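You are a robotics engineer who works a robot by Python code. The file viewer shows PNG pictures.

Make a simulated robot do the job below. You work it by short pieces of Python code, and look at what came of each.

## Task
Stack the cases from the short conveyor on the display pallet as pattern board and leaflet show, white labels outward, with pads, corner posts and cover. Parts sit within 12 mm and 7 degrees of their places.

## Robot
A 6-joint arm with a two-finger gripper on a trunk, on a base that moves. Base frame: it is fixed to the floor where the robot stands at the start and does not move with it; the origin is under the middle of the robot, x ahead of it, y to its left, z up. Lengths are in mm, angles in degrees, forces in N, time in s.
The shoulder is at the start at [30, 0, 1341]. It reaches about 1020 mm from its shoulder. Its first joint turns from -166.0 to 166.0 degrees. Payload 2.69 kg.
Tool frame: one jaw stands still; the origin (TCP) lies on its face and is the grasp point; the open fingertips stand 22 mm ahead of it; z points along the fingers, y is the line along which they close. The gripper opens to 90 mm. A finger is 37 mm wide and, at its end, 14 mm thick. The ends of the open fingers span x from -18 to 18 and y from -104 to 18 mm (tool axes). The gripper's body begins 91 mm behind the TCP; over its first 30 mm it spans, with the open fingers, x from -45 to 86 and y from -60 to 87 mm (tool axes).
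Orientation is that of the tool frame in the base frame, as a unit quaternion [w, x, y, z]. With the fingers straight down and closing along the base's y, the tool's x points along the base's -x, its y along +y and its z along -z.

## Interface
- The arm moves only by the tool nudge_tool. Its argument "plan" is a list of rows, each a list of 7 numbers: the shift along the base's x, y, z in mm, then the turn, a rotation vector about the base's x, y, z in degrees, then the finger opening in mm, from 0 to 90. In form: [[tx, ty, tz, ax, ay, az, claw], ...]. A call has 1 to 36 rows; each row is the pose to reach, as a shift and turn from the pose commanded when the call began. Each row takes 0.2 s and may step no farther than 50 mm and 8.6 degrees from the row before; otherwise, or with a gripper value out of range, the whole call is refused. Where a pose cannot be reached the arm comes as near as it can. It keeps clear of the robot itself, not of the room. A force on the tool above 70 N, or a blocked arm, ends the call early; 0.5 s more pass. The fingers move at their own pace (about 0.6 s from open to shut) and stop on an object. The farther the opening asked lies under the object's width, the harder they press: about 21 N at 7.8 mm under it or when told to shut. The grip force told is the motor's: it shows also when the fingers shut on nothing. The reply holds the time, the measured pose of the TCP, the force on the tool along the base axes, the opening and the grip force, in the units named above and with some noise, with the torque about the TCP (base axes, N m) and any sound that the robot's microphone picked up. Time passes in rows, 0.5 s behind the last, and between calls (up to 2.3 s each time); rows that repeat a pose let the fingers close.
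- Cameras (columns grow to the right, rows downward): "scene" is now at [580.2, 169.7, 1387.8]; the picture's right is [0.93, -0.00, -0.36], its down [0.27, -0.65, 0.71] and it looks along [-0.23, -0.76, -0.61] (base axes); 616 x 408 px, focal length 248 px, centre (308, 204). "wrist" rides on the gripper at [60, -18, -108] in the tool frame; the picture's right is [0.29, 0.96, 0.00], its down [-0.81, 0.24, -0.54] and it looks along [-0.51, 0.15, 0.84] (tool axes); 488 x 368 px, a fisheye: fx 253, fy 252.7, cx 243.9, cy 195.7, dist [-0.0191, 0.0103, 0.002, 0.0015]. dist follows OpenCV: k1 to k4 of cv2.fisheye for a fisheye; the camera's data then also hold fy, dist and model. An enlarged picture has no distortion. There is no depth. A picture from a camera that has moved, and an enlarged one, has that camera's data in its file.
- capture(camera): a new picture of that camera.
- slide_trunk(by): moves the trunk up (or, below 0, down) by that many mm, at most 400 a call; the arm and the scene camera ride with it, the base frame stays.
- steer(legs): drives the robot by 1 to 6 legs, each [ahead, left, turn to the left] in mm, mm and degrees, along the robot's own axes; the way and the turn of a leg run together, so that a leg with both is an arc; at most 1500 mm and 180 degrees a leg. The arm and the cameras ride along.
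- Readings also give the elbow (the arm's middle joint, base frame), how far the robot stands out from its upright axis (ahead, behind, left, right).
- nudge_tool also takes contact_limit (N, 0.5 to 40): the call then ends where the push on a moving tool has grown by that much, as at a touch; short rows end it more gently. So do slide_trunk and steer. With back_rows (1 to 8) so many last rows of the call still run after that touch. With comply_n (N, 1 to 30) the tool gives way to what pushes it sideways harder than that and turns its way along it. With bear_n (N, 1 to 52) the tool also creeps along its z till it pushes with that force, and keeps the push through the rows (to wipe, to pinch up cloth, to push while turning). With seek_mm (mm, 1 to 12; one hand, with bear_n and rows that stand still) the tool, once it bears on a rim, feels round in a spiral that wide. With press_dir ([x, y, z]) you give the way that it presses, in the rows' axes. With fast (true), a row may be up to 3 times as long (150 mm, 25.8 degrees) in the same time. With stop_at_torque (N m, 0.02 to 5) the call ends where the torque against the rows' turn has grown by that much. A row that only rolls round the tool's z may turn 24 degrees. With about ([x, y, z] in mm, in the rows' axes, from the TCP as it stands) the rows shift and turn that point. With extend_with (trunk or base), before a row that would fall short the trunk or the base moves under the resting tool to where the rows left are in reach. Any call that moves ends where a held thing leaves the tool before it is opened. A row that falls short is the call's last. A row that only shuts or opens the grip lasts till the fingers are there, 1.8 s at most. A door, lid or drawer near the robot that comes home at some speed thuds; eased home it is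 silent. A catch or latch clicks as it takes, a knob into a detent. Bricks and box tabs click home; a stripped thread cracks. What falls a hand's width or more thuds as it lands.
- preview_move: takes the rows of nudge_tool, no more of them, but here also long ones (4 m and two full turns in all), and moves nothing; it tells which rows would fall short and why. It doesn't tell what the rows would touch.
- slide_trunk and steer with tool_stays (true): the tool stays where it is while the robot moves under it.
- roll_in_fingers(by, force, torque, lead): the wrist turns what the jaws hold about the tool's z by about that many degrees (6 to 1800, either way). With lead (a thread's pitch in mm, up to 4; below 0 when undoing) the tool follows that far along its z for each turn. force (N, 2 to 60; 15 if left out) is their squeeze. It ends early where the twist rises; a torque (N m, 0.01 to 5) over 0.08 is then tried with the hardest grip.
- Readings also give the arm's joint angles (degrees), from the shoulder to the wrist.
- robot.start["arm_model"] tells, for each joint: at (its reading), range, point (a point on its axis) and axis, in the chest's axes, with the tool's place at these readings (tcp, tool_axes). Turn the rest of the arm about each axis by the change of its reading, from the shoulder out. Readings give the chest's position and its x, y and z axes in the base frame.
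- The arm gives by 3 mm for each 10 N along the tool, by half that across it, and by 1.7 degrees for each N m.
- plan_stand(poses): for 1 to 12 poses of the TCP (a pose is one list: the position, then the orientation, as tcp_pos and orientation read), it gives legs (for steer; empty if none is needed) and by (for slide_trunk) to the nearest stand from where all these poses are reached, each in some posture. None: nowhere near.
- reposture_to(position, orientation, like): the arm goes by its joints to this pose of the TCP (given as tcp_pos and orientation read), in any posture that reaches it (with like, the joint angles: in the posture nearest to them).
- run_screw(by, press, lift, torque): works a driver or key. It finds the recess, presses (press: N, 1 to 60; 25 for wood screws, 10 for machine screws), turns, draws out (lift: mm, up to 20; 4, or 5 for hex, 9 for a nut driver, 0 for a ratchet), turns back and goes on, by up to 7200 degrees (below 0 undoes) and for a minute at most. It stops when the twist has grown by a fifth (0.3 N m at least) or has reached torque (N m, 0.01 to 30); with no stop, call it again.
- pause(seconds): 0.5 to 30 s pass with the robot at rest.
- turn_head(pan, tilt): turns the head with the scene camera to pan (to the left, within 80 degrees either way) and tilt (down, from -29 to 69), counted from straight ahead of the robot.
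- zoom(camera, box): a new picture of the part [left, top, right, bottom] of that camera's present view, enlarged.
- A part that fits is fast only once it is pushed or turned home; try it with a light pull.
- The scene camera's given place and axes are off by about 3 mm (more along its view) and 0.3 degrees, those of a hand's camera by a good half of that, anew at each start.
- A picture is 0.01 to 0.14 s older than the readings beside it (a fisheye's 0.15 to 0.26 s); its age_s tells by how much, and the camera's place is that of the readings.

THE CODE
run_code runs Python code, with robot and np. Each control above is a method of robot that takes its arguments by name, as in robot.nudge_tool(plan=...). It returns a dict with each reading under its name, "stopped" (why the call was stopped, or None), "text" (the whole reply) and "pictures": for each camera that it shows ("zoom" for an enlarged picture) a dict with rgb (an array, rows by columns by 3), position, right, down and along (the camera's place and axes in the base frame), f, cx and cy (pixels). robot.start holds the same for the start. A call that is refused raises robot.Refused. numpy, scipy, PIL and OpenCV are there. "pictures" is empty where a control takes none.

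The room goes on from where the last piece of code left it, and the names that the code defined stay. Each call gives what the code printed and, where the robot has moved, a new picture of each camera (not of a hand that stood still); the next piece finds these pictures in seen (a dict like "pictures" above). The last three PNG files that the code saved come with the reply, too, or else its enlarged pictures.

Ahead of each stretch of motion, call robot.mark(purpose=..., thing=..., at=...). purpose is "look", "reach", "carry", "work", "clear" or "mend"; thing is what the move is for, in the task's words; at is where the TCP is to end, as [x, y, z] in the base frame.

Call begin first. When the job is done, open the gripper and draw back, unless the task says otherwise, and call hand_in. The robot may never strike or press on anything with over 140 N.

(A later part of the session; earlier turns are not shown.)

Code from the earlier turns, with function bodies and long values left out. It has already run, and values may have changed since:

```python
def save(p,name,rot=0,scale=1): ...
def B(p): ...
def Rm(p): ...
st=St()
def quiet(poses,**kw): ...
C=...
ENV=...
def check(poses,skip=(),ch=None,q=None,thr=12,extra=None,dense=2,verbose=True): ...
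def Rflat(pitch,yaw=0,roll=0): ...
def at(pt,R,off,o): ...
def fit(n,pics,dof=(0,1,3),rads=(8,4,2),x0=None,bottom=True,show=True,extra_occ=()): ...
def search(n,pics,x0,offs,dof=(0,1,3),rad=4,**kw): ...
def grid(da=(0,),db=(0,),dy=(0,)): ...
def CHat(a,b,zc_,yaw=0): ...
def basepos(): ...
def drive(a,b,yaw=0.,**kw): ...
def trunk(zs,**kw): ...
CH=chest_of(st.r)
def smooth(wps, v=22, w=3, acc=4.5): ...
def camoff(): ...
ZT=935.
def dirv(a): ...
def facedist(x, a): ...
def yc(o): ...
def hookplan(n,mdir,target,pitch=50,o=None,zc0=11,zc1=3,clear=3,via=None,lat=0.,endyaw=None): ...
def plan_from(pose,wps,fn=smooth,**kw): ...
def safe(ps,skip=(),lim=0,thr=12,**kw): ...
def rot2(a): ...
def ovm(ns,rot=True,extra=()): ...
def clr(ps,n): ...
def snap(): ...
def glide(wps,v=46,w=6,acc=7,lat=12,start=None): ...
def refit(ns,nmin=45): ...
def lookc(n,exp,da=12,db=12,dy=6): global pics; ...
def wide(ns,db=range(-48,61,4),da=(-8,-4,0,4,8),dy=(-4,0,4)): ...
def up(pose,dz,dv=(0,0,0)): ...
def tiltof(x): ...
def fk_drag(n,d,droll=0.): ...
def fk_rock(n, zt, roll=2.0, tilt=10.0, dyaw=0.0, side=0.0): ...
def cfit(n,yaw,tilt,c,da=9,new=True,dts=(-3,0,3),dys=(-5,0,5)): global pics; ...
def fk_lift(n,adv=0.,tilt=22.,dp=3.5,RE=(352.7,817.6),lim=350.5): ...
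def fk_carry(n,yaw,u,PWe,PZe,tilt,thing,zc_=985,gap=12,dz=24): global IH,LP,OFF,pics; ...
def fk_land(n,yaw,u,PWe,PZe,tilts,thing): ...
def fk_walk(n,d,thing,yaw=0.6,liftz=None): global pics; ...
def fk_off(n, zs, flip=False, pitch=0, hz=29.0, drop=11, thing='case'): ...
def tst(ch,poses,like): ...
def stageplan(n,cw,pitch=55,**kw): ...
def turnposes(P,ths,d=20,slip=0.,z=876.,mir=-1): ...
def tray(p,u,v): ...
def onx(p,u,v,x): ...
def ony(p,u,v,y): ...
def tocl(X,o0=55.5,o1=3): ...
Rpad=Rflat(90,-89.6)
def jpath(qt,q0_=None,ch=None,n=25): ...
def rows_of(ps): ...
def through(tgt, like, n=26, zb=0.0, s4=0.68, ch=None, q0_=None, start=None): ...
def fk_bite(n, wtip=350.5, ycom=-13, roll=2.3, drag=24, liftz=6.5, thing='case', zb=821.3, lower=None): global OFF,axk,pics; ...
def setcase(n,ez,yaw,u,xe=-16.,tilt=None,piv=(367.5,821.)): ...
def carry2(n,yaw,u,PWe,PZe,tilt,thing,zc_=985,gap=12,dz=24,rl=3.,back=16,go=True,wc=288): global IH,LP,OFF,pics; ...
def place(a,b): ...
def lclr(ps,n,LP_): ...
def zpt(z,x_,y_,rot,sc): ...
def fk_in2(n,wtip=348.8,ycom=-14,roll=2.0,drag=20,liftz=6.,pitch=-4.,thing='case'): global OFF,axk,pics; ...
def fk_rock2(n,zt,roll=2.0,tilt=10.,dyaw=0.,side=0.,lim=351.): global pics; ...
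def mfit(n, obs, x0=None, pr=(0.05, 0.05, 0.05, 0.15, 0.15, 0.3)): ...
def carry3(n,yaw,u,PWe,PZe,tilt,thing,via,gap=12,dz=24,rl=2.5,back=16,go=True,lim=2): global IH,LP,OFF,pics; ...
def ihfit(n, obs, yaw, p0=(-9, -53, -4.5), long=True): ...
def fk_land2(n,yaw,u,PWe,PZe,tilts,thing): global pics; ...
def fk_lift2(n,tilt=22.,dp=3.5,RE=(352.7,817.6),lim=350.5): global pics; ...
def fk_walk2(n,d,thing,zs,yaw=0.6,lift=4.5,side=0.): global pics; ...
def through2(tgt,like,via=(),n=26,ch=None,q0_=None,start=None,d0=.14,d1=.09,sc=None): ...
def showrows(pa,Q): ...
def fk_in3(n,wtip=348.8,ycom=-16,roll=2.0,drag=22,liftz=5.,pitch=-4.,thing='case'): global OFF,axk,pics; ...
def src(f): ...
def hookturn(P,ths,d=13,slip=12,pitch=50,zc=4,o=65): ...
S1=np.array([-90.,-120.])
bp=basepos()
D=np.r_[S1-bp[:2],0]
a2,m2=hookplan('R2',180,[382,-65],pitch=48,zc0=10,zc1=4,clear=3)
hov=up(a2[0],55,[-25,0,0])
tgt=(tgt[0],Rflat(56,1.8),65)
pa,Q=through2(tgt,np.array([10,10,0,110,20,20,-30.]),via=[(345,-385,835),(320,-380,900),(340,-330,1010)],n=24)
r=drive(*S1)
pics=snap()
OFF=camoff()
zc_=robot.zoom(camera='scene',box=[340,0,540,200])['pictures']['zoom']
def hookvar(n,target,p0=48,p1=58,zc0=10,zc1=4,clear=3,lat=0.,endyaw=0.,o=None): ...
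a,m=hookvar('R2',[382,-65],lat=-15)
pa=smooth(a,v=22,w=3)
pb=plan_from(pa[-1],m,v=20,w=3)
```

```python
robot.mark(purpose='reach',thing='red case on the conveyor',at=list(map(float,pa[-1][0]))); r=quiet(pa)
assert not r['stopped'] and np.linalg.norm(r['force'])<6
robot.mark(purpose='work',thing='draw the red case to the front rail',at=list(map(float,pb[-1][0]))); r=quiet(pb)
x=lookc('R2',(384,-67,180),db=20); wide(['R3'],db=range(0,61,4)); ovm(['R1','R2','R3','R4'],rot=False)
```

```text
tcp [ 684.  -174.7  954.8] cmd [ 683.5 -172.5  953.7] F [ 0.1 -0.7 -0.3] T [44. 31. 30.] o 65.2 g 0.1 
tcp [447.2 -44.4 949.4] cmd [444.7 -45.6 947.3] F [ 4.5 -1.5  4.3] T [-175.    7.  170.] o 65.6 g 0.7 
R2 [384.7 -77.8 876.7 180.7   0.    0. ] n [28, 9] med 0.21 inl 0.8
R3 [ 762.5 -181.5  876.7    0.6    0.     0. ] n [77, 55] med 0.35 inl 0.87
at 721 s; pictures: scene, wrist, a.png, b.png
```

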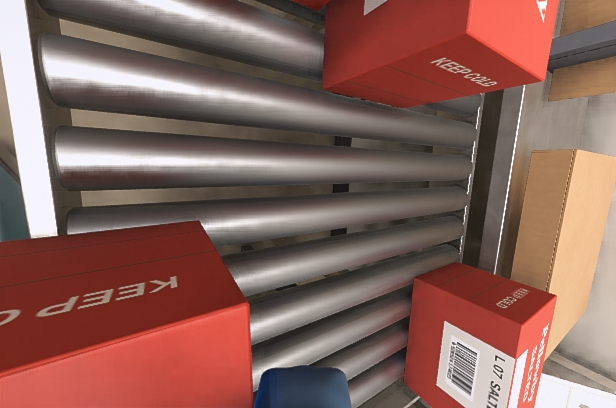

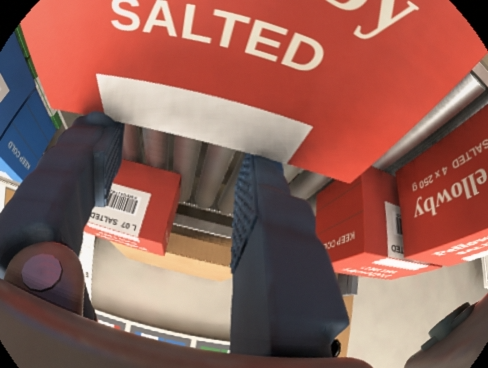

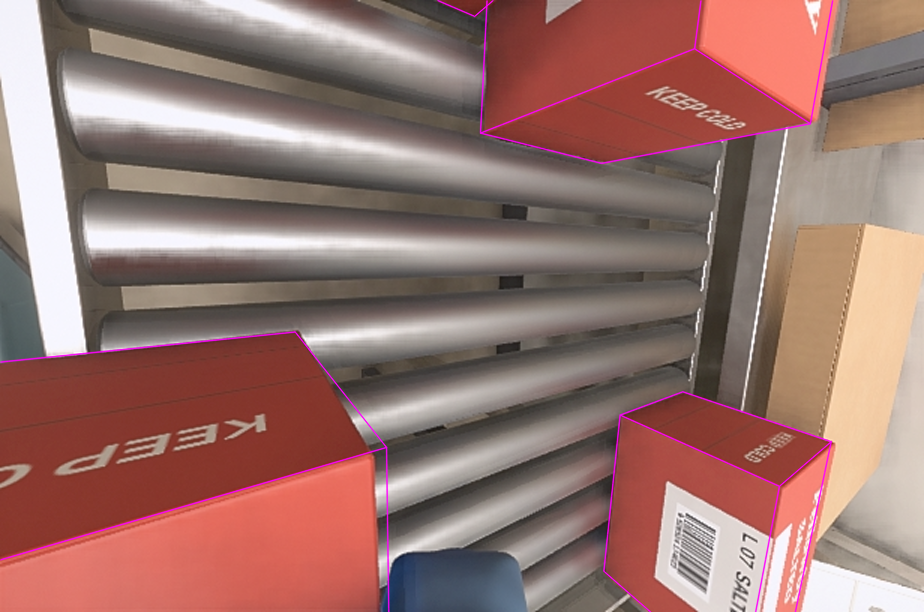

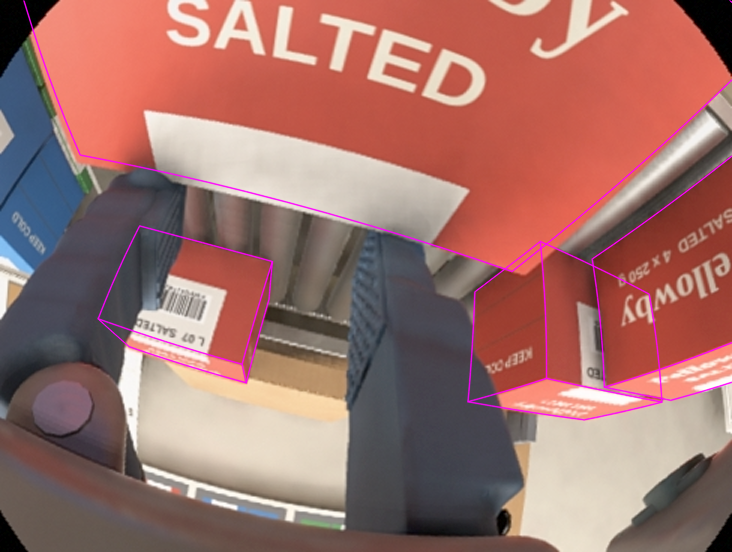

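```python
x=fit('R2',pics,dof=(0,1,2,3,4,5),rads=(6,3,2)); print(tiltof(x))
cur=(st.p,st.R,st.o); pb=smooth([up(cur,0,[-2.,32,0])],v=9,acc=4)
robot.mark(purpose='work',thing='roll the red case to the left',at=list(map(float,pb[-1][0]))); r=quiet(pb)
pics=snap(); x=search('R2',pics,C['R2'],grid((-4,0),range(0,37,4),(-6,-3,0,3,6)),dof=(0,1,2,3,4,5)); print(tiltof(x)); wide(['R3'],db=range(0,41,4)); ovm(['R1','R2','R3','R4'],rot=False)
```

```text
R2 [384.4 -77.2 878.5 181.7   2.5   0.4] n [35, 23] med 0.05 inl 1.0
2.479175576904711
tcp [441.5 -12.9 946.8] cmd [442.7 -13.6 947.3] F [ 0.7 -0.8  0.5] T [-111.   13.   70.] o 65.1 g 0.7 
R2 [379.4 -72.8 878.9 182.1   4.7   1.1] n [27, 15] med 0.03 inl 1.0
4.718914247399087
R3 [ 760.9 -180.9  876.7    0.6    0.     0. ] n [59, 49] med 0.42 inl 0.86
at 723 s; pictures: scene, wrist, a.png, b.png
```

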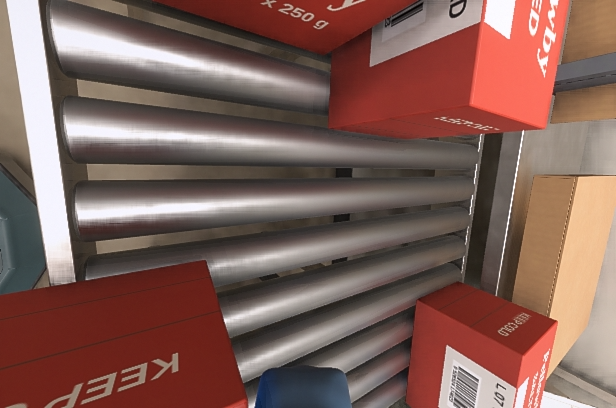

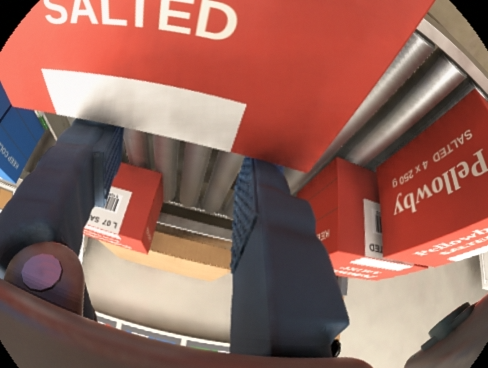

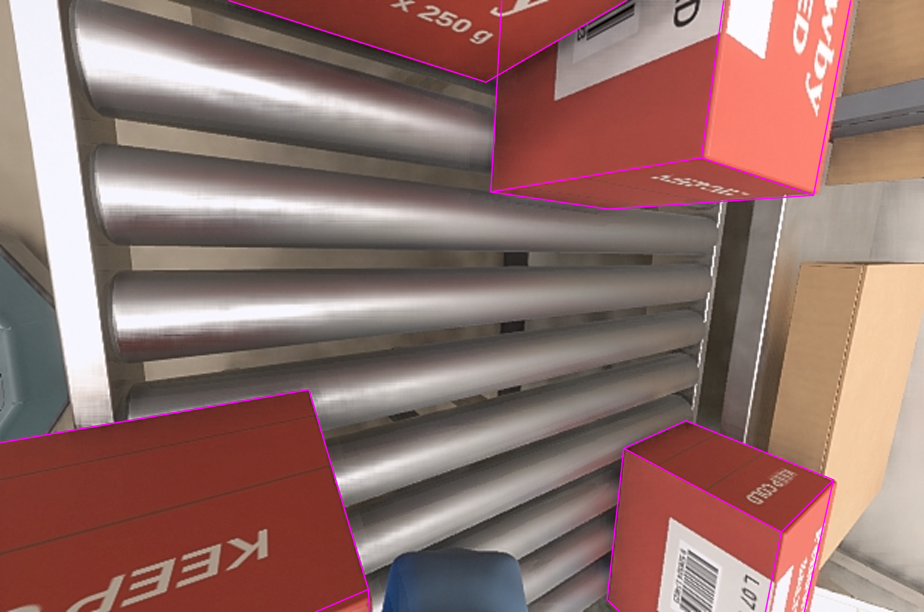

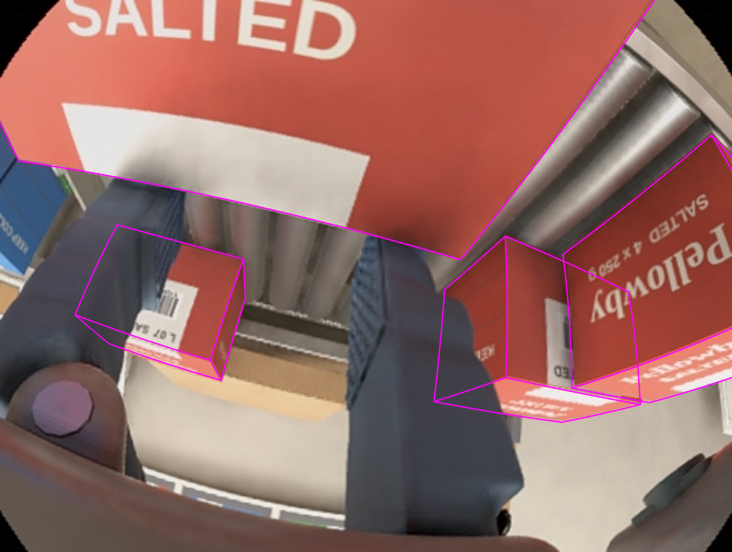

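```python
C['R2']=np.array([384.2,-72.5,876.7,182.1,0,0]); C['R3'][0]=760.
cur=(st.p,st.R,st.o)
a3,_=hookvar('R3',[740,-185],p0=50,p1=50,zc0=7,clear=4.5,lat=16)
p1=smooth([up(cur,4,[12,0,0])],v=6,acc=4)
p2=glide([up(cur,45,[50,-10,0]),up(a3[0],22,[-90,10,0]),up(a3[0],8,[-12,0,0])],start=p1[-1],v=40)
p3=plan_from(p2[-1],[up(a3[1],14),a3[1]],v=12,acc=5)
p2=glide([up(cur,45,[50,-10,0]),up(a3[0],25,[-90,10,0]),up(a3[0],4,[-6,0,0]),a3[1]],start=p1[-1],v=40,acc=6)
pa=p1+p2; check(pa,skip=('R2',),thr=12); print(clr(pa,'R2')); print(clr(pa,'R3')); print(clr(pa,'cover'))
def hookturn(P0,ths,d=16,slip=12,pitch=50,zc=4,o=65,ustop=-272.,th0=0.):
    out=[]
    for th in ths:
        Pp=np.array([P0[0]+slip*(th/90)**2,P0[1]+(ustop-P0[1])*min(1,th/35)]); c=Pp+rot2(th)@np.array([54.5,82.25]); e=np.r_[c,ZT]+dirv(th)*(54.6-2)+dirv(th+90)*d
        out.append((c,at(e+OFF*[1,1,0],Rflat(pitch,th+1.8),np.array([16.8,yc(o),zc]),o)))
    return out
P3=C['R3'][:2]-rot2(C['R3'][3])@np.array([54.5,82.25]); print(P3)
tp=hookturn(P3,[4,15,30,45]); pb=plan_from(pa[-1],[t[1] for t in tp],v=14,w=4.5,acc=4); check(pa+pb,skip=('R2','R3'),thr=15)
```

```text
rows 24 ikerr 0.0 jmargin 25 minJ5 23 maxdq 9 qend [ 1. 55.  0. 41.  3. 44. -5.] near {'R3': (2.9, 'mov', 23)}
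[-3, 2, 5, 7, 9, 17, 30, 48, 65, 85, 92, 95, 106, 126, 152, 178, 202, 223, 239, 249, 250, 248, 246, 245]
[233, 229, 224, 223, 221, 217, 210, 200, 186, 167, 143, 117, 91, 67, 46, 43, 42, 38, 33, 26, 16, 9, 4, 4]
[387, 383, 379, 377, 376, 371, 364, 354, 339, 318, 293, 263, 230, 197, 165, 135, 110, 89, 71, 57, 43, 30, 24, 22]
[ 706.4 -263.7]
rows 38 ikerr 0.0 jmargin 25 minJ5 23 maxdq 9 qend [  7.  41.   0.  69.  41.  52. -75.] near {}
at 723 s; pictures: none, as the robot has not moved
```

```python
robot.mark(purpose='reach',thing='red case on the conveyor',at=list(map(float,pa[-1][0]))); r=quiet(pa)
assert not r['stopped'] and np.linalg.norm(r['force'])<6
pics=snap(); refit(['R3']); print(clr([pa[-1]],'R3'))
P3=C['R3'][:2]-rot2(C['R3'][3])@np.array([54.5,82.25]); print(P3)
tp=hookturn(P3,[4,15,30,45]); pb=smooth([t[1] for t in tp],v=14,w=4.5,acc=4)
robot.mark(purpose='work',thing='turn the red case',at=list(map(float,pb[-1][0]))); r=quiet(pb); print(tp[-1][0])
x=lookc('R3',(*tp[-1][0],45),da=16,db=16,dy=9); print(x[:2]-rot2(x[3])@np.array([54.5,82.25])); refit(['R2']); ovm(['R1','R2','R3','R4'],rot=False)
```

```text
tcp [ 824.2 -131.8  950.9] cmd [ 825.1 -131.   951.2] F [0.3 1.1 0.9] T [-3. 14. 20.] o 65.1 g 0.1 

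[4]
[ 706.4 -263.7]
tcp [699.9 -94.4 952.4] cmd [698.1 -96.7 948.9] F [3.3 7.2 7.8] T [160.  63. -40.] o 65.1 g 0.1 
[ 689.8 -175.3]
R3 [ 692.2 -173.7  876.7   43.5    0.     0. ] n [28, 26] med 0.13 inl 0.93
[ 709.3 -270.9]
R2 not seen
at 731 s; pictures: scene, wrist, a.png, b.png
```

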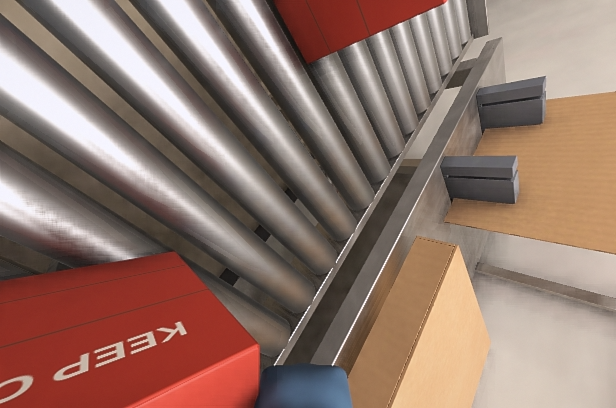

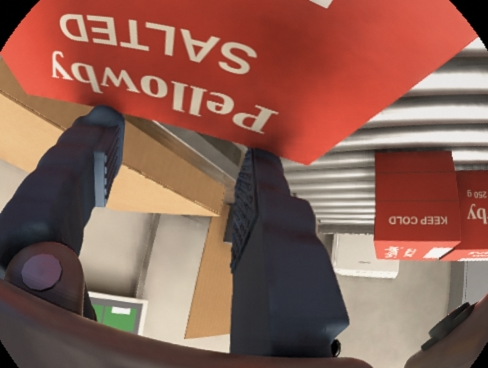

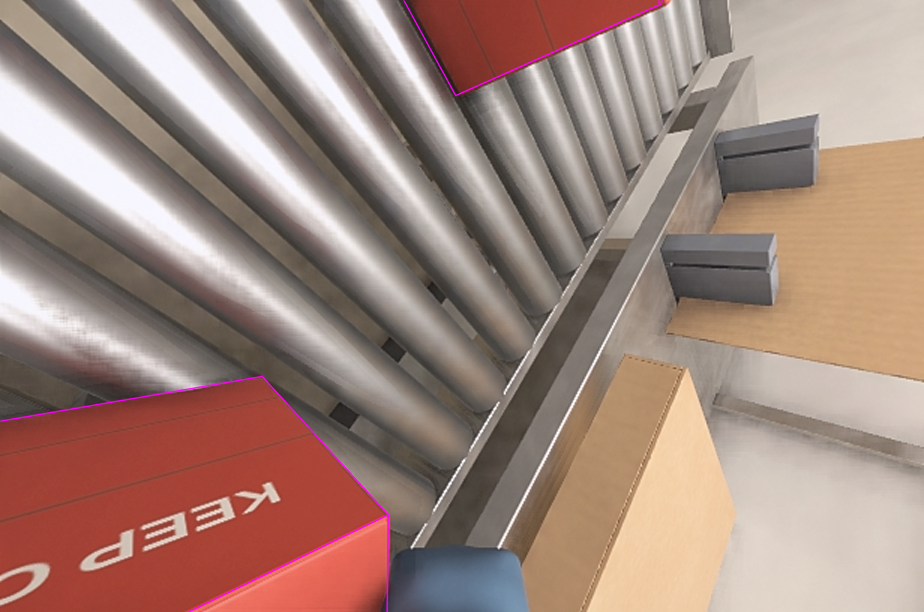

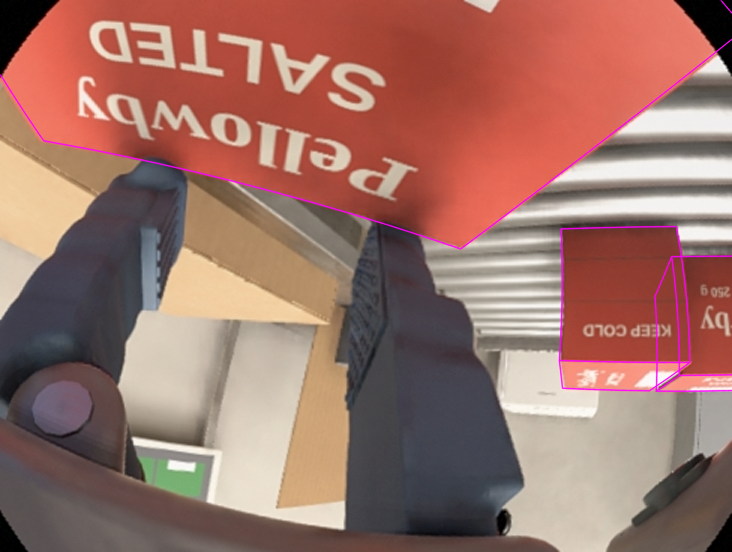

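```python
PB10=pics
tp=hookturn(P3,[55,67,79,90]); pb=smooth([t[1] for t in tp],v=14,w=4.5,acc=4); safe(pb,skip=('R3',),thr=20)
robot.mark(purpose='work',thing='turn the red case',at=list(map(float,pb[-1][0]))); r=quiet(pb); print(tp[-1][0])
x=lookc('R3',(*tp[-1][0],88),da=20,db=8,dy=6); print(x[:2]-rot2(x[3])@np.array([54.5,82.25])); wide(['R2'],db=range(-28,13,4)); ovm(['R1','R2','R3','R4'],rot=False)
```

```text
rows 14 ikerr 0.0 jmargin 27 minJ5 53 maxdq 4 qend [  16.   43.    0.   64.   38.   88. -115.] near {}
tcp [ 588.5 -152.3  949.2] cmd [ 586.4 -155.4  948.9] F [4.7 8.1 6.4] T [ 77.  45. -10.] o 65.1 g 0.0 
[ 636.2 -217.5]
R3 [ 640.6 -214.2  876.7   90.9    0.     0. ] n [27, 20] med 0.31 inl 0.94
[ 723.8 -267.4]
R2 [385.4 -47.8 876.7 182.4   0.    0. ] n [59, 107] med 0.36 inl 0.93
at 734 s; pictures: scene, wrist, a.png, b.png
```

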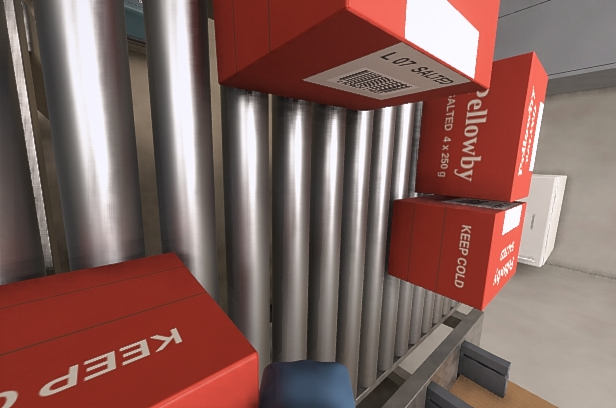

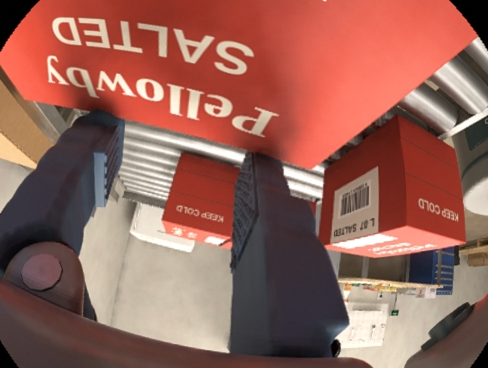

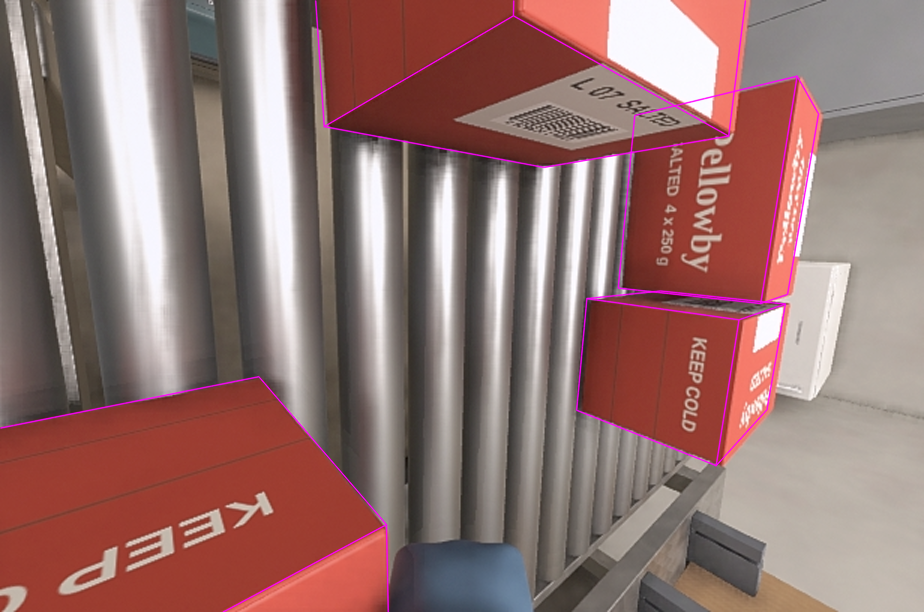

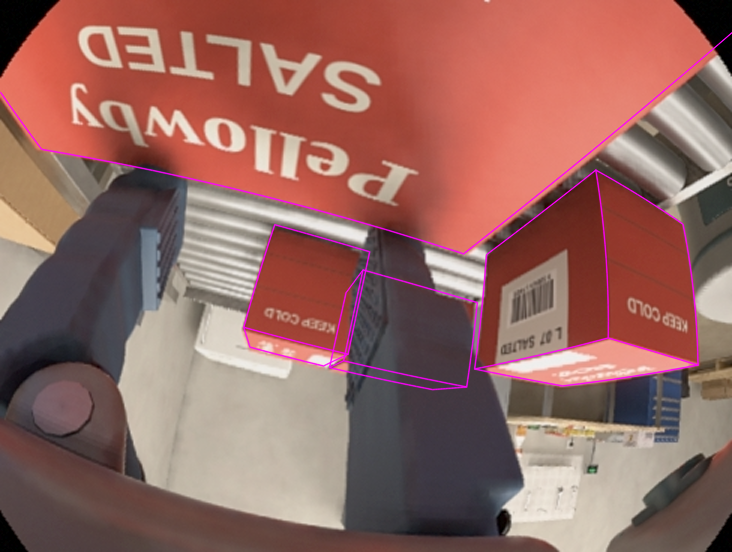

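```python
x=fit('R3',pics,dof=(0,1,2,3,4,5),rads=(4,3,2)); C['R3'][2]=876.7; C['R3'][4:]=0
cur=(st.p,st.R,st.o)
a,m=hookvar('R3',[376,-210],p0=50,p1=55,zc0=7,clear=5.5,lat=0); print(a[0][2])
p1=smooth([up(cur,5,[0,10,0])],v=7,acc=5)
mid=(B([660,-160,995]),Rflat(50,45),60)
p2=glide([up(cur,35,[8,14,0]),mid,up(a[0],6,[-2,0,0]),a[1]],start=p1[-1],v=40,w=7.5,acc=7)
pa=p1+p2; check(pa,skip=('R3',),thr=15); print(clr(pa,'R3'))
pb=plan_from(pa[-1],m,v=24,w=3); check(pa+pb,skip=('R3',),thr=15)
```

```text
R3 [ 640.1 -215.4  877.7   90.2   -0.5   -0.4] n [27, 20] med 0.07 inl 1.0
55
rows 29 ikerr 0.0 jmargin 24 minJ5 29 maxdq 10 qend [  6.  38.   0.  73.  11.  29. -16.] near {}
[0, 6, 8, 9, 16, 24, 29, 30, 29, 29, 30, 32, 32, 31, 30, 30, 30, 30, 29, 28, 27, 27, 27, 27, 25, 19, 11, 5, 5]
rows 46 ikerr 0.0 jmargin 24 minJ5 19 maxdq 10 qend [  9.   5.   0. 123.  20.  19. -29.] near {}
at 734 s; pictures: none, as the robot has not moved
```

```python
robot.mark(purpose='reach',thing='red case on the conveyor',at=list(map(float,pa[-1][0]))); r=quiet(pa)
assert not r['stopped'] and np.linalg.norm(r['force'])<6
pics=snap(); old=C['R3'].copy(); x=search('R3',pics,C['R3'],grid((-4,0,4),(-4,0,4),(-2,0,2))); print(clr([pa[-1]],'R3')); refit(['R2'])
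assert np.abs(x-old).max()<5
robot.mark(purpose='work',thing='draw the red case to the front rail',at=list(map(float,pb[-1][0]))); r=quiet(pb)
x=lookc('R3',(378,-211,90),db=12); x=fit('R3',pics,dof=(0,1,2,3,4,5),rads=(6,3,2)); print(tiltof(x), x[0]+58*np.sin(np.radians(tiltof(x)))); refit(['R2']); ovm(['R1','R2','R3','R4'],rot=False)
```

```text
tcp [ 734.2 -187.7  950.7] cmd [ 734.5 -187.2  951.2] F [-0.4 -0.2  0.1] T [13. 39. 30.] o 55.1 g 0.1 
R3 [ 640.3 -218.4  876.7   91.3    0.     0. ] n [22, 15] med 0.35 inl 0.88
[5]
R2 not seen

tcp [ 469.2 -182.8  949.9] cmd [ 465.6 -182.   947.9] F [5.  1.2 5.2] T [ 56. -24.  50.] o 55.1 g 0.1 
R3 [ 377.9 -213.   876.7   91.8    0.     0. ] n [9, 13] med 0.19 inl 0.96
R3 [ 377.6 -213.4  877.3   90.7    0.8   -1. ] n [9, 19] med 0.02 inl 1.0
1.0474401298905187 378.69032506903983
at 744 s; pictures: scene, wrist, a.png, b.png
```

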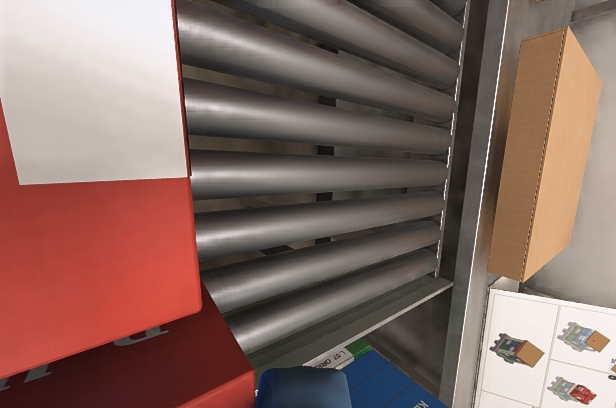

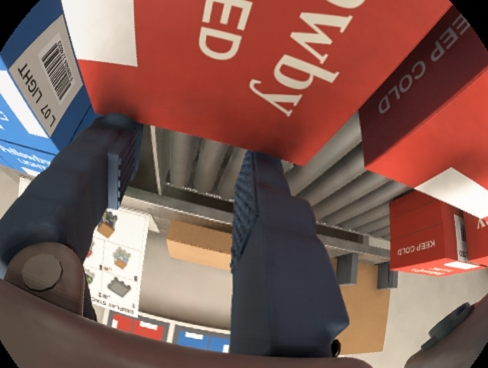

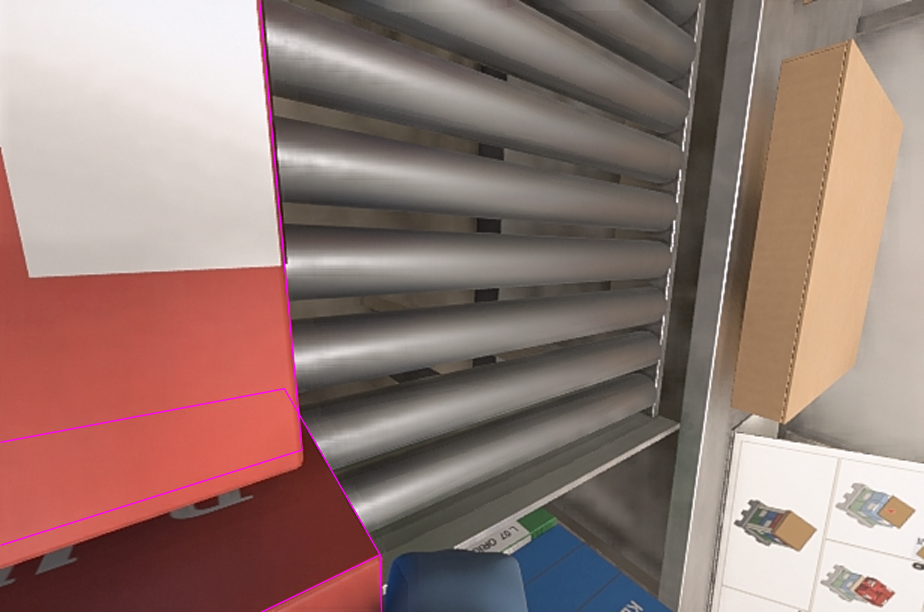

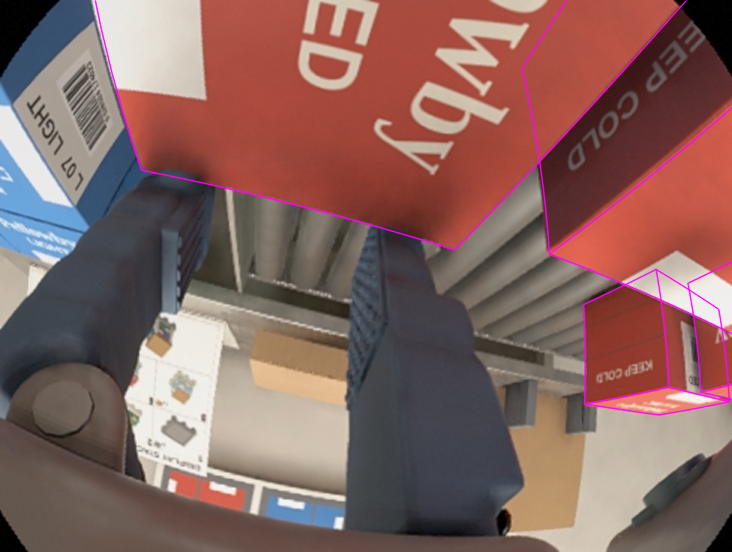

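```python
PB11=pics
cur=(st.p,st.R,st.o); c2=up(cur,0,[-3.5,0,0])
p0=smooth([c2],v=3,acc=3); p1=plan_from(p0[-1],[up(c2,5,[13,0,0])],v=7,acc=5)
C['R3']=np.array([375.2,-213.4,876.7,90.7,0,0])
a,m=hookvar('R4',[520,193],p0=50,p1=50,zc0=5,zc1=2,clear=5,lat=25)
p2=glide([up(c2,55,[35,15,0]),up(a[0],30,[-50,-130,0]),up(a[0],6,[-3,-8,0]),a[1]],start=p1[-1],v=44,acc=7)
pa=p1+p2; check(p0+pa,skip=('R3',),thr=25); print(clr(pa,'R3')); print(clr(pa,'R4'))
```

```text
rows 29 ikerr 0.0 jmargin 24 minJ5 19 maxdq 9 qend [-33.  44.   0.  63. -31.  42.  49.] near {'R4': (3.1, 'fix', 28)}
[-2, 3, 7, 9, 11, 19, 32, 47, 56, 65, 75, 86, 100, 125, 155, 189, 226, 264, 299, 328, 351, 366, 371, 370, 369, 368]
[207, 206, 205, 205, 206, 208, 213, 215, 210, 197, 180, 157, 132, 112, 100, 67, 47, 47, 44, 39, 34, 28, 20, 11, 6, 3]
at 744 s; pictures: none, as the robot has not moved
```

```python
robot.mark(purpose='work',thing='draw the red case to the front rail',at=list(map(float,p0[-1][0]))); r=quiet(p0)
robot.mark(purpose='reach',thing='red case on the conveyor',at=list(map(float,pa[-1][0]))); r=quiet(pa)
pics=snap(); OFF=camoff(); print(OFF); refit(['R4','R1'],nmin=25); ovm(['R1','R2','R3','R4'],rot=False)
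```

```text
tcp [ 463.9 -183.1  949.8] cmd [ 462.1 -182.   947.9] F [ 5.7 -0.2  7. ] T [58. -2. 80.] o 55.1 g 0.1 
tcp [664.7 250.4 948.3] cmd [664.5 250.8 949.6] F [-0.1 -0.3 -0.1] T [-30. -28.   0.] o 65.0 g 0.0 
[-1.4 -0.8 -0.2]
R4 [597.8 192.9   1.2] 39 | R1 not seen
at 751 s; pictures: scene, wrist, a.png, b.png
```

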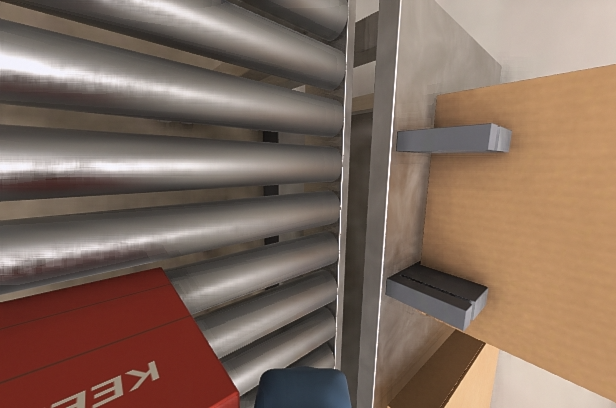

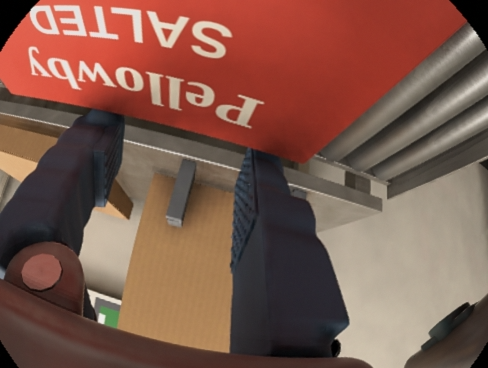

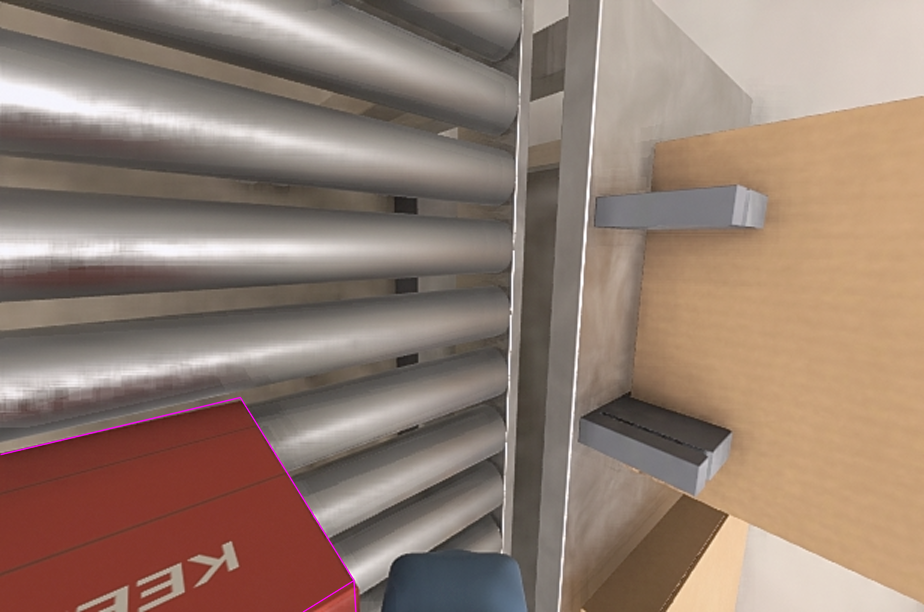

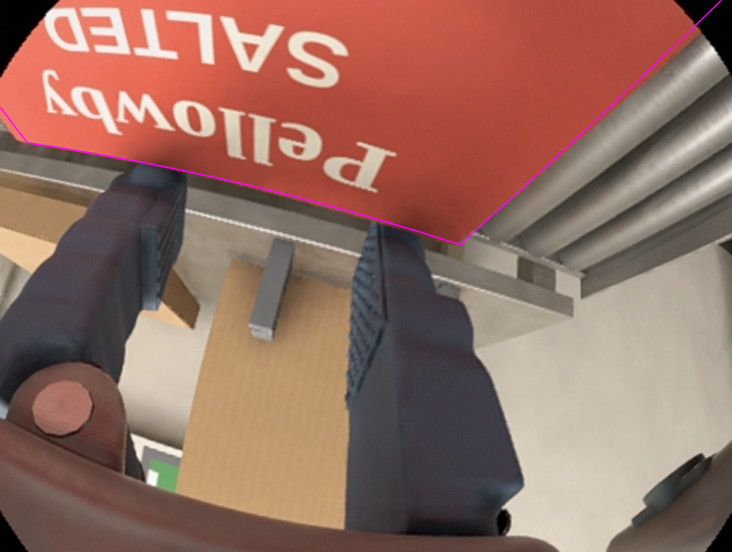

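```python
PB12=pics
def hk(c,lat,pitch=50,zc=2,yaw=0.,o=65,hd=54.6): return at(np.r_[c,ZT]+dirv(yaw)*hd+dirv(yaw+90)*lat+OFF*[1,1,0],Rflat(pitch,yaw+1.8),np.array([16.8,yc(o),zc]),o)
m=[hk((583,190),25),hk((555,148),25),hk((527,100),25)]
pb=smooth(m,v=14,w=3,acc=4); safe(pb,skip=('R4','R1'),thr=15)
robot.mark(purpose='work',thing='draw the two red cases toward the front rail',at=list(map(float,pb[-1][0]))); r=quiet(pb)
x=lookc('R4',(532,112,0),db=24,dy=9); x=fit('R4',pics,dof=(0,1,2,3,4,5),rads=(6,3,2)); print(tiltof(x))
C['R1'][:2]=[x[0]-136.8,x[1]+31]; ovm(['R1','R2','R3','R4'],rot=False)
```

```text
rows 13 ikerr 0.0 jmargin 55 minJ5 29 maxdq 3 qend [-29.  27.   0.  92. -37.  29.  55.] near {}
tcp [593.3 158.2 950.4] cmd [590.8 157.2 947.3] F [8.6 0.4 6.8] T [ 90. -82. 110.] o 64.8 g 0.1 
R4 [532.5 101.9 876.7   1.5   0.    0. ] n [20, 17] med 0.09 inl 0.97
R4 [531.6 102.3 877.1   0.8  -0.4  -0.4] n [22, 18] med 0.06 inl 1.0
0.4108525324470794
at 754 s; pictures: scene, wrist, a.png, b.png
```

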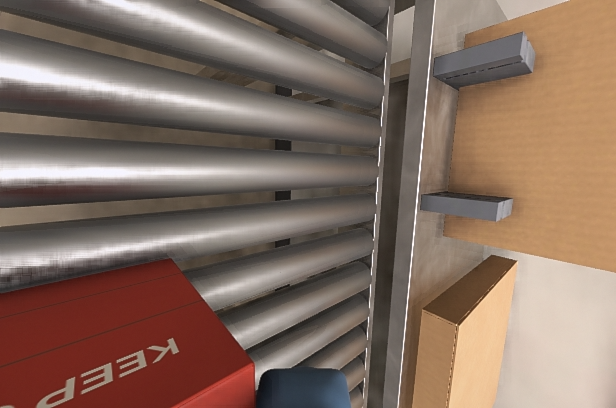

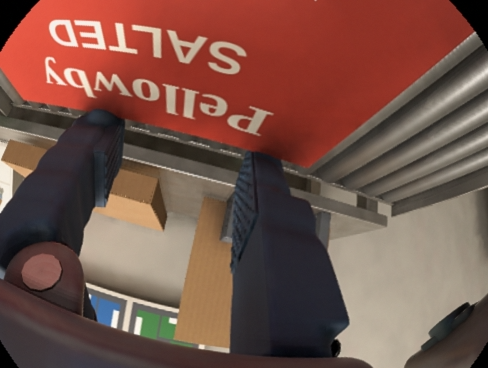

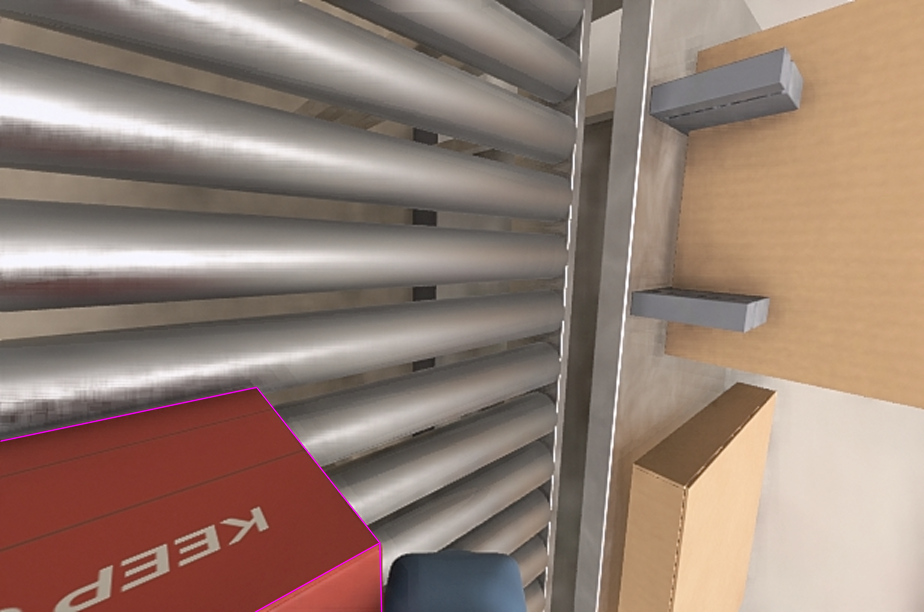

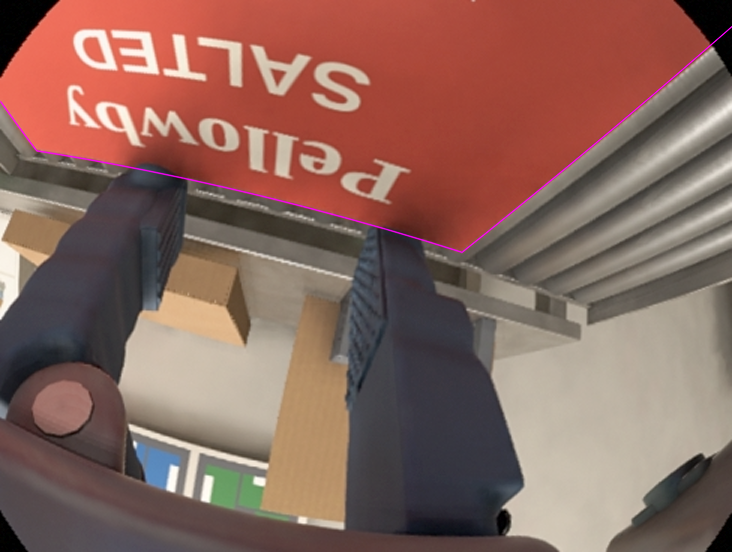

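```python
cur=(st.p,st.R,st.o); pb=smooth([up(cur,0,[-18.5,0,0])],v=7,acc=3)
robot.mark(purpose='work',thing='draw the two red cases toward the front rail',at=list(map(float,pb[-1][0]))); r=quiet(pb)
pics=snap(); x=search('R4',pics,C['R4']-[18,0,0,0,0,0],grid((-4,0,4),(-3,0,3),(-2,0,2)),dof=(0,1,2,3,4,5)); print(tiltof(x))
C['R4'][2]=876.7; C['R4'][4:]=0; C['R1'][:2]=[x[0]-136.8,x[1]+31]; print(C['R1'])
print(Rm(Rpad.apply([0,1,0])),Rm(Rpad.apply([1,0,0])),Rm(Rpad.apply([0,0,1])))
```

```text
tcp [575.3 156.4 950.1] cmd [572.3 157.2 947.3] F [10.2  1.2  5.6] T [-13. -75.  80.] o 64.8 g 0.0 
R4 [513.6 101.6 877.9   1.   -0.3  -0.4] n [26, 22] med 0.04 inl 1.0
0.27709254160443364
[376.8 132.6 876.7 -89.8   0.    0. ]
[1. 0. 0.] [-0.  1. -0.] [ 0. -0. -1.]
at 755 s; pictures: scene, wrist
```

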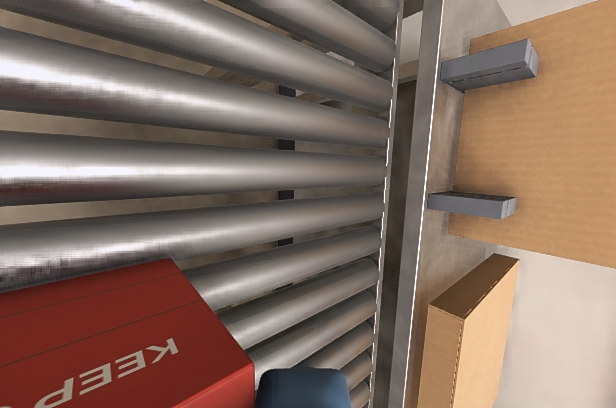

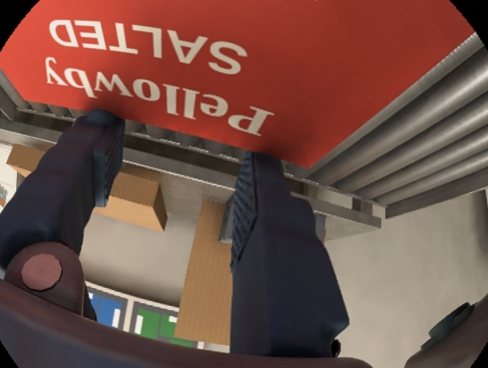

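```python
cur=(st.p,st.R,st.o)
p1=smooth([up(cur,5,[13,0,0])],v=7,acc=5)
tg=(B([640,-60,985]),Rpad,30)
p2=glide([up(cur,45,[30,-15,0]),tg],start=p1[-1],v=40,w=7.5,acc=7)
pa=p1+p2; safe(pa,skip=('R4',),thr=25); print(clr(pa,'R4'))
robot.mark(purpose='reach',thing='second pad in the rack',at=list(map(float,B([934,290,1124])))); r=quiet(pa)
r=trunk(1235)
pics=snap(); wide(['R1'],db=range(-24,41,4)); refit(['R4','R2','R3'],nmin=25); ovm(['R1','R2','R3','R4'],rot=False)
```

```text
rows 27 ikerr 0.0 jmargin 25 minJ5 28 maxdq 5 qend [-5. 48.  0. 42.  0. 90. 94.] near {}
[-1, 3, 7, 8, 11, 19, 33, 43, 47, 47, 46, 45, 44, 44, 44, 44, 44, 45, 47, 51, 55, 60, 65, 70, 73, 75, 76]
tcp [641.8 -58.9 984.8] cmd [640. -60. 985.] F [-0.4  0.3  0.1] T [-14.  -3. -10.] o 29.9 g 0.2 
chest z 1232.9 tcp [ 641.5  -59.2 1280.9] F [ 0.3 -0.2  0. ] 
R1 [367.  138.2 876.7 -89.2   0.    0. ] n [58] med 0.11 inl 0.98
R4 [508.4 103.8   1.1] 132 | R2 [378.7 -50.5 182.6] 142 | R3 [ 367.8 -213.8   92.2] 149 |
at 766 s; pictures: scene, wrist, a.png, b.png
```

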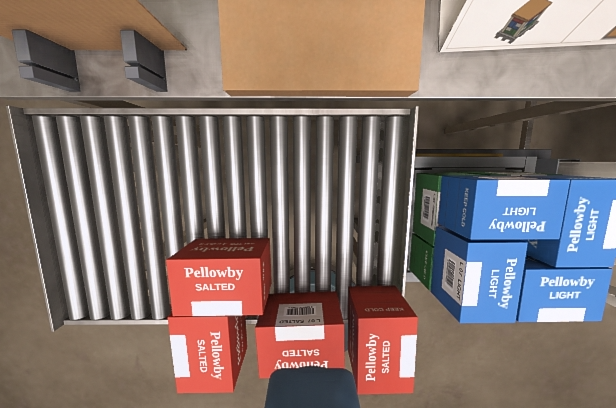

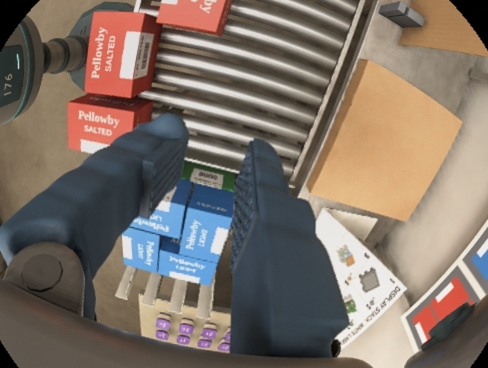

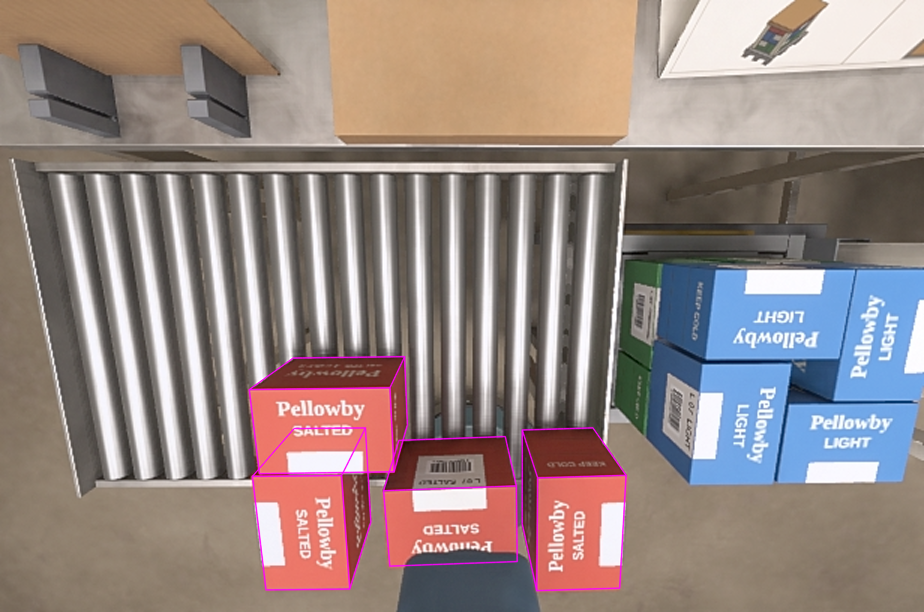

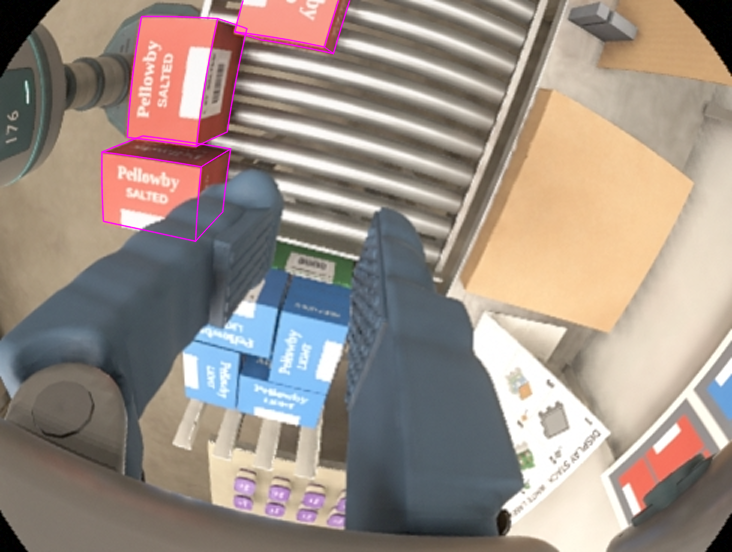

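```python
POV=pics
for n,w_ in (('R1',374.),('R4',514.),('R2',385.),('R3',375.)): C[n][0]=w_
K={k:(B(p),Rpad,20) for k,p in dict(hov=[934,290,1175],hov2=[934,290,1200],pin=[934.4,290,1124],l1=[930,290,1210],l2=[885,290,1260]).items()}
for s in [(130,282,1233),(135,282,1233),(140,282,1233),(130,282,1300),(130,250,1225)]:
    print(s,tst(CHat(*s),K,[[0,60,0,30,0,90,90]]))
print(ENV['pads'])
```

```text
(130, 282, 1233) hov:X8[-1, 72, 12, 0, 96, 90] hov2:X13[-1, 70, 12, 0, 97, 90] pin:X1[-1, 75, 12, 0, 93, 90] l1:X12[-1, 69, 12, 0, 98, 90] l2:[-1, 55, 32, 0, 94, 90]
(135, 282, 1233) hov:X4[-1, 71, 12, 0, 97, 90] hov2:X9[-1, 70, 12, 0, 98, 90] pin:[-1, 70, 23, 0, 88, 90] l1:X8[-1, 69, 12, 0, 99, 90] l2:[-1, 53, 35, 0, 92, 90]
(140, 282, 1233) hov:[-1, 71, 12, 0, 97, 90] hov2:X5[-1, 70, 12, 0, 98, 90] pin:[-1, 67, 29, 0, 85, 90] l1:X4[-1, 69, 12, 0, 99, 90] l2:[-1, 51, 38, 0, 90, 90]
(130, 282, 1300) hov:[-1, 73, 19, 0, 89, 90] hov2:X1[-1, 75, 12, 0, 94, 90] pin:[-1, 73, 27, 0, 81, 90] l1:[-1, 74, 12, 0, 95, 90] l2:[-1, 54, 45, 0, 82, 90]
(130, 250, 1225) hov:X10[-3, 71, 12, 0, 96, 93] hov2:X15[-3, 69, 12, 0, 98, 93] pin:X2[-3, 75, 12, 0, 94, 93] l1:X14[-3, 68, 12, 0, 98, 93] l2:[-3, 56, 28, 0, 96, 93]
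(array([901., 290., 998.,   0.,   0.,   0.]), array([ 76., 274., 274.]))
at 766 s; pictures: none, as the robot has not moved
```

```python
for s in [(132,282,1360),(136,282,1360),(136,282,1400),(132,282,1420)]:
    print(s,tst(CHat(*s),K,[[0,60,0,30,0,90,90]]))
# drum outline from the wrist picture
save(pics[1]['rgb'][:170,:170],'a.png',scale=5)
z=robot.zoom(camera='wrist',box=[100,230,260,350])['pictures']['zoom']; ZPV=z; save(z,'b.png',scale=1.5)
```

```text
(132, 282, 1360) hov:[-1, 72, 30, 0, 78, 90] hov2:[-1, 71, 28, 0, 81, 90] pin:[-1, 75, 31, 0, 74, 90] l1:[-1, 69, 31, 0, 81, 90] l2:[-1, 55, 52, 0, 74, 90]
(136, 282, 1360) hov:[-1, 70, 33, 0, 77, 90] hov2:[-1, 69, 31, 0, 79, 90] pin:[-1, 74, 34, 0, 72, 90] l1:[-1, 67, 34, 0, 79, 90] l2:[-1, 54, 53, 0, 73, 90]
(136, 282, 1400) hov:[-1, 73, 34, 0, 73, 90] hov2:[-1, 71, 34, 0, 75, 90] pin:[-1, 77, 33, 0, 70, 90] l1:[-1, 69, 36, 0, 75, 90] l2:[-1, 56, 56, 0, 69, 90]
(132, 282, 1420) hov:[-1, 76, 31, 0, 73, 90] hov2:[-1, 74, 31, 0, 75, 90] pin:[-1, 81, 29, 0, 71, 90] l1:[-1, 72, 34, 0, 74, 90] l2:[-1, 58, 55, 0, 67, 90]
at 766 s; pictures: a.png, b.png
```

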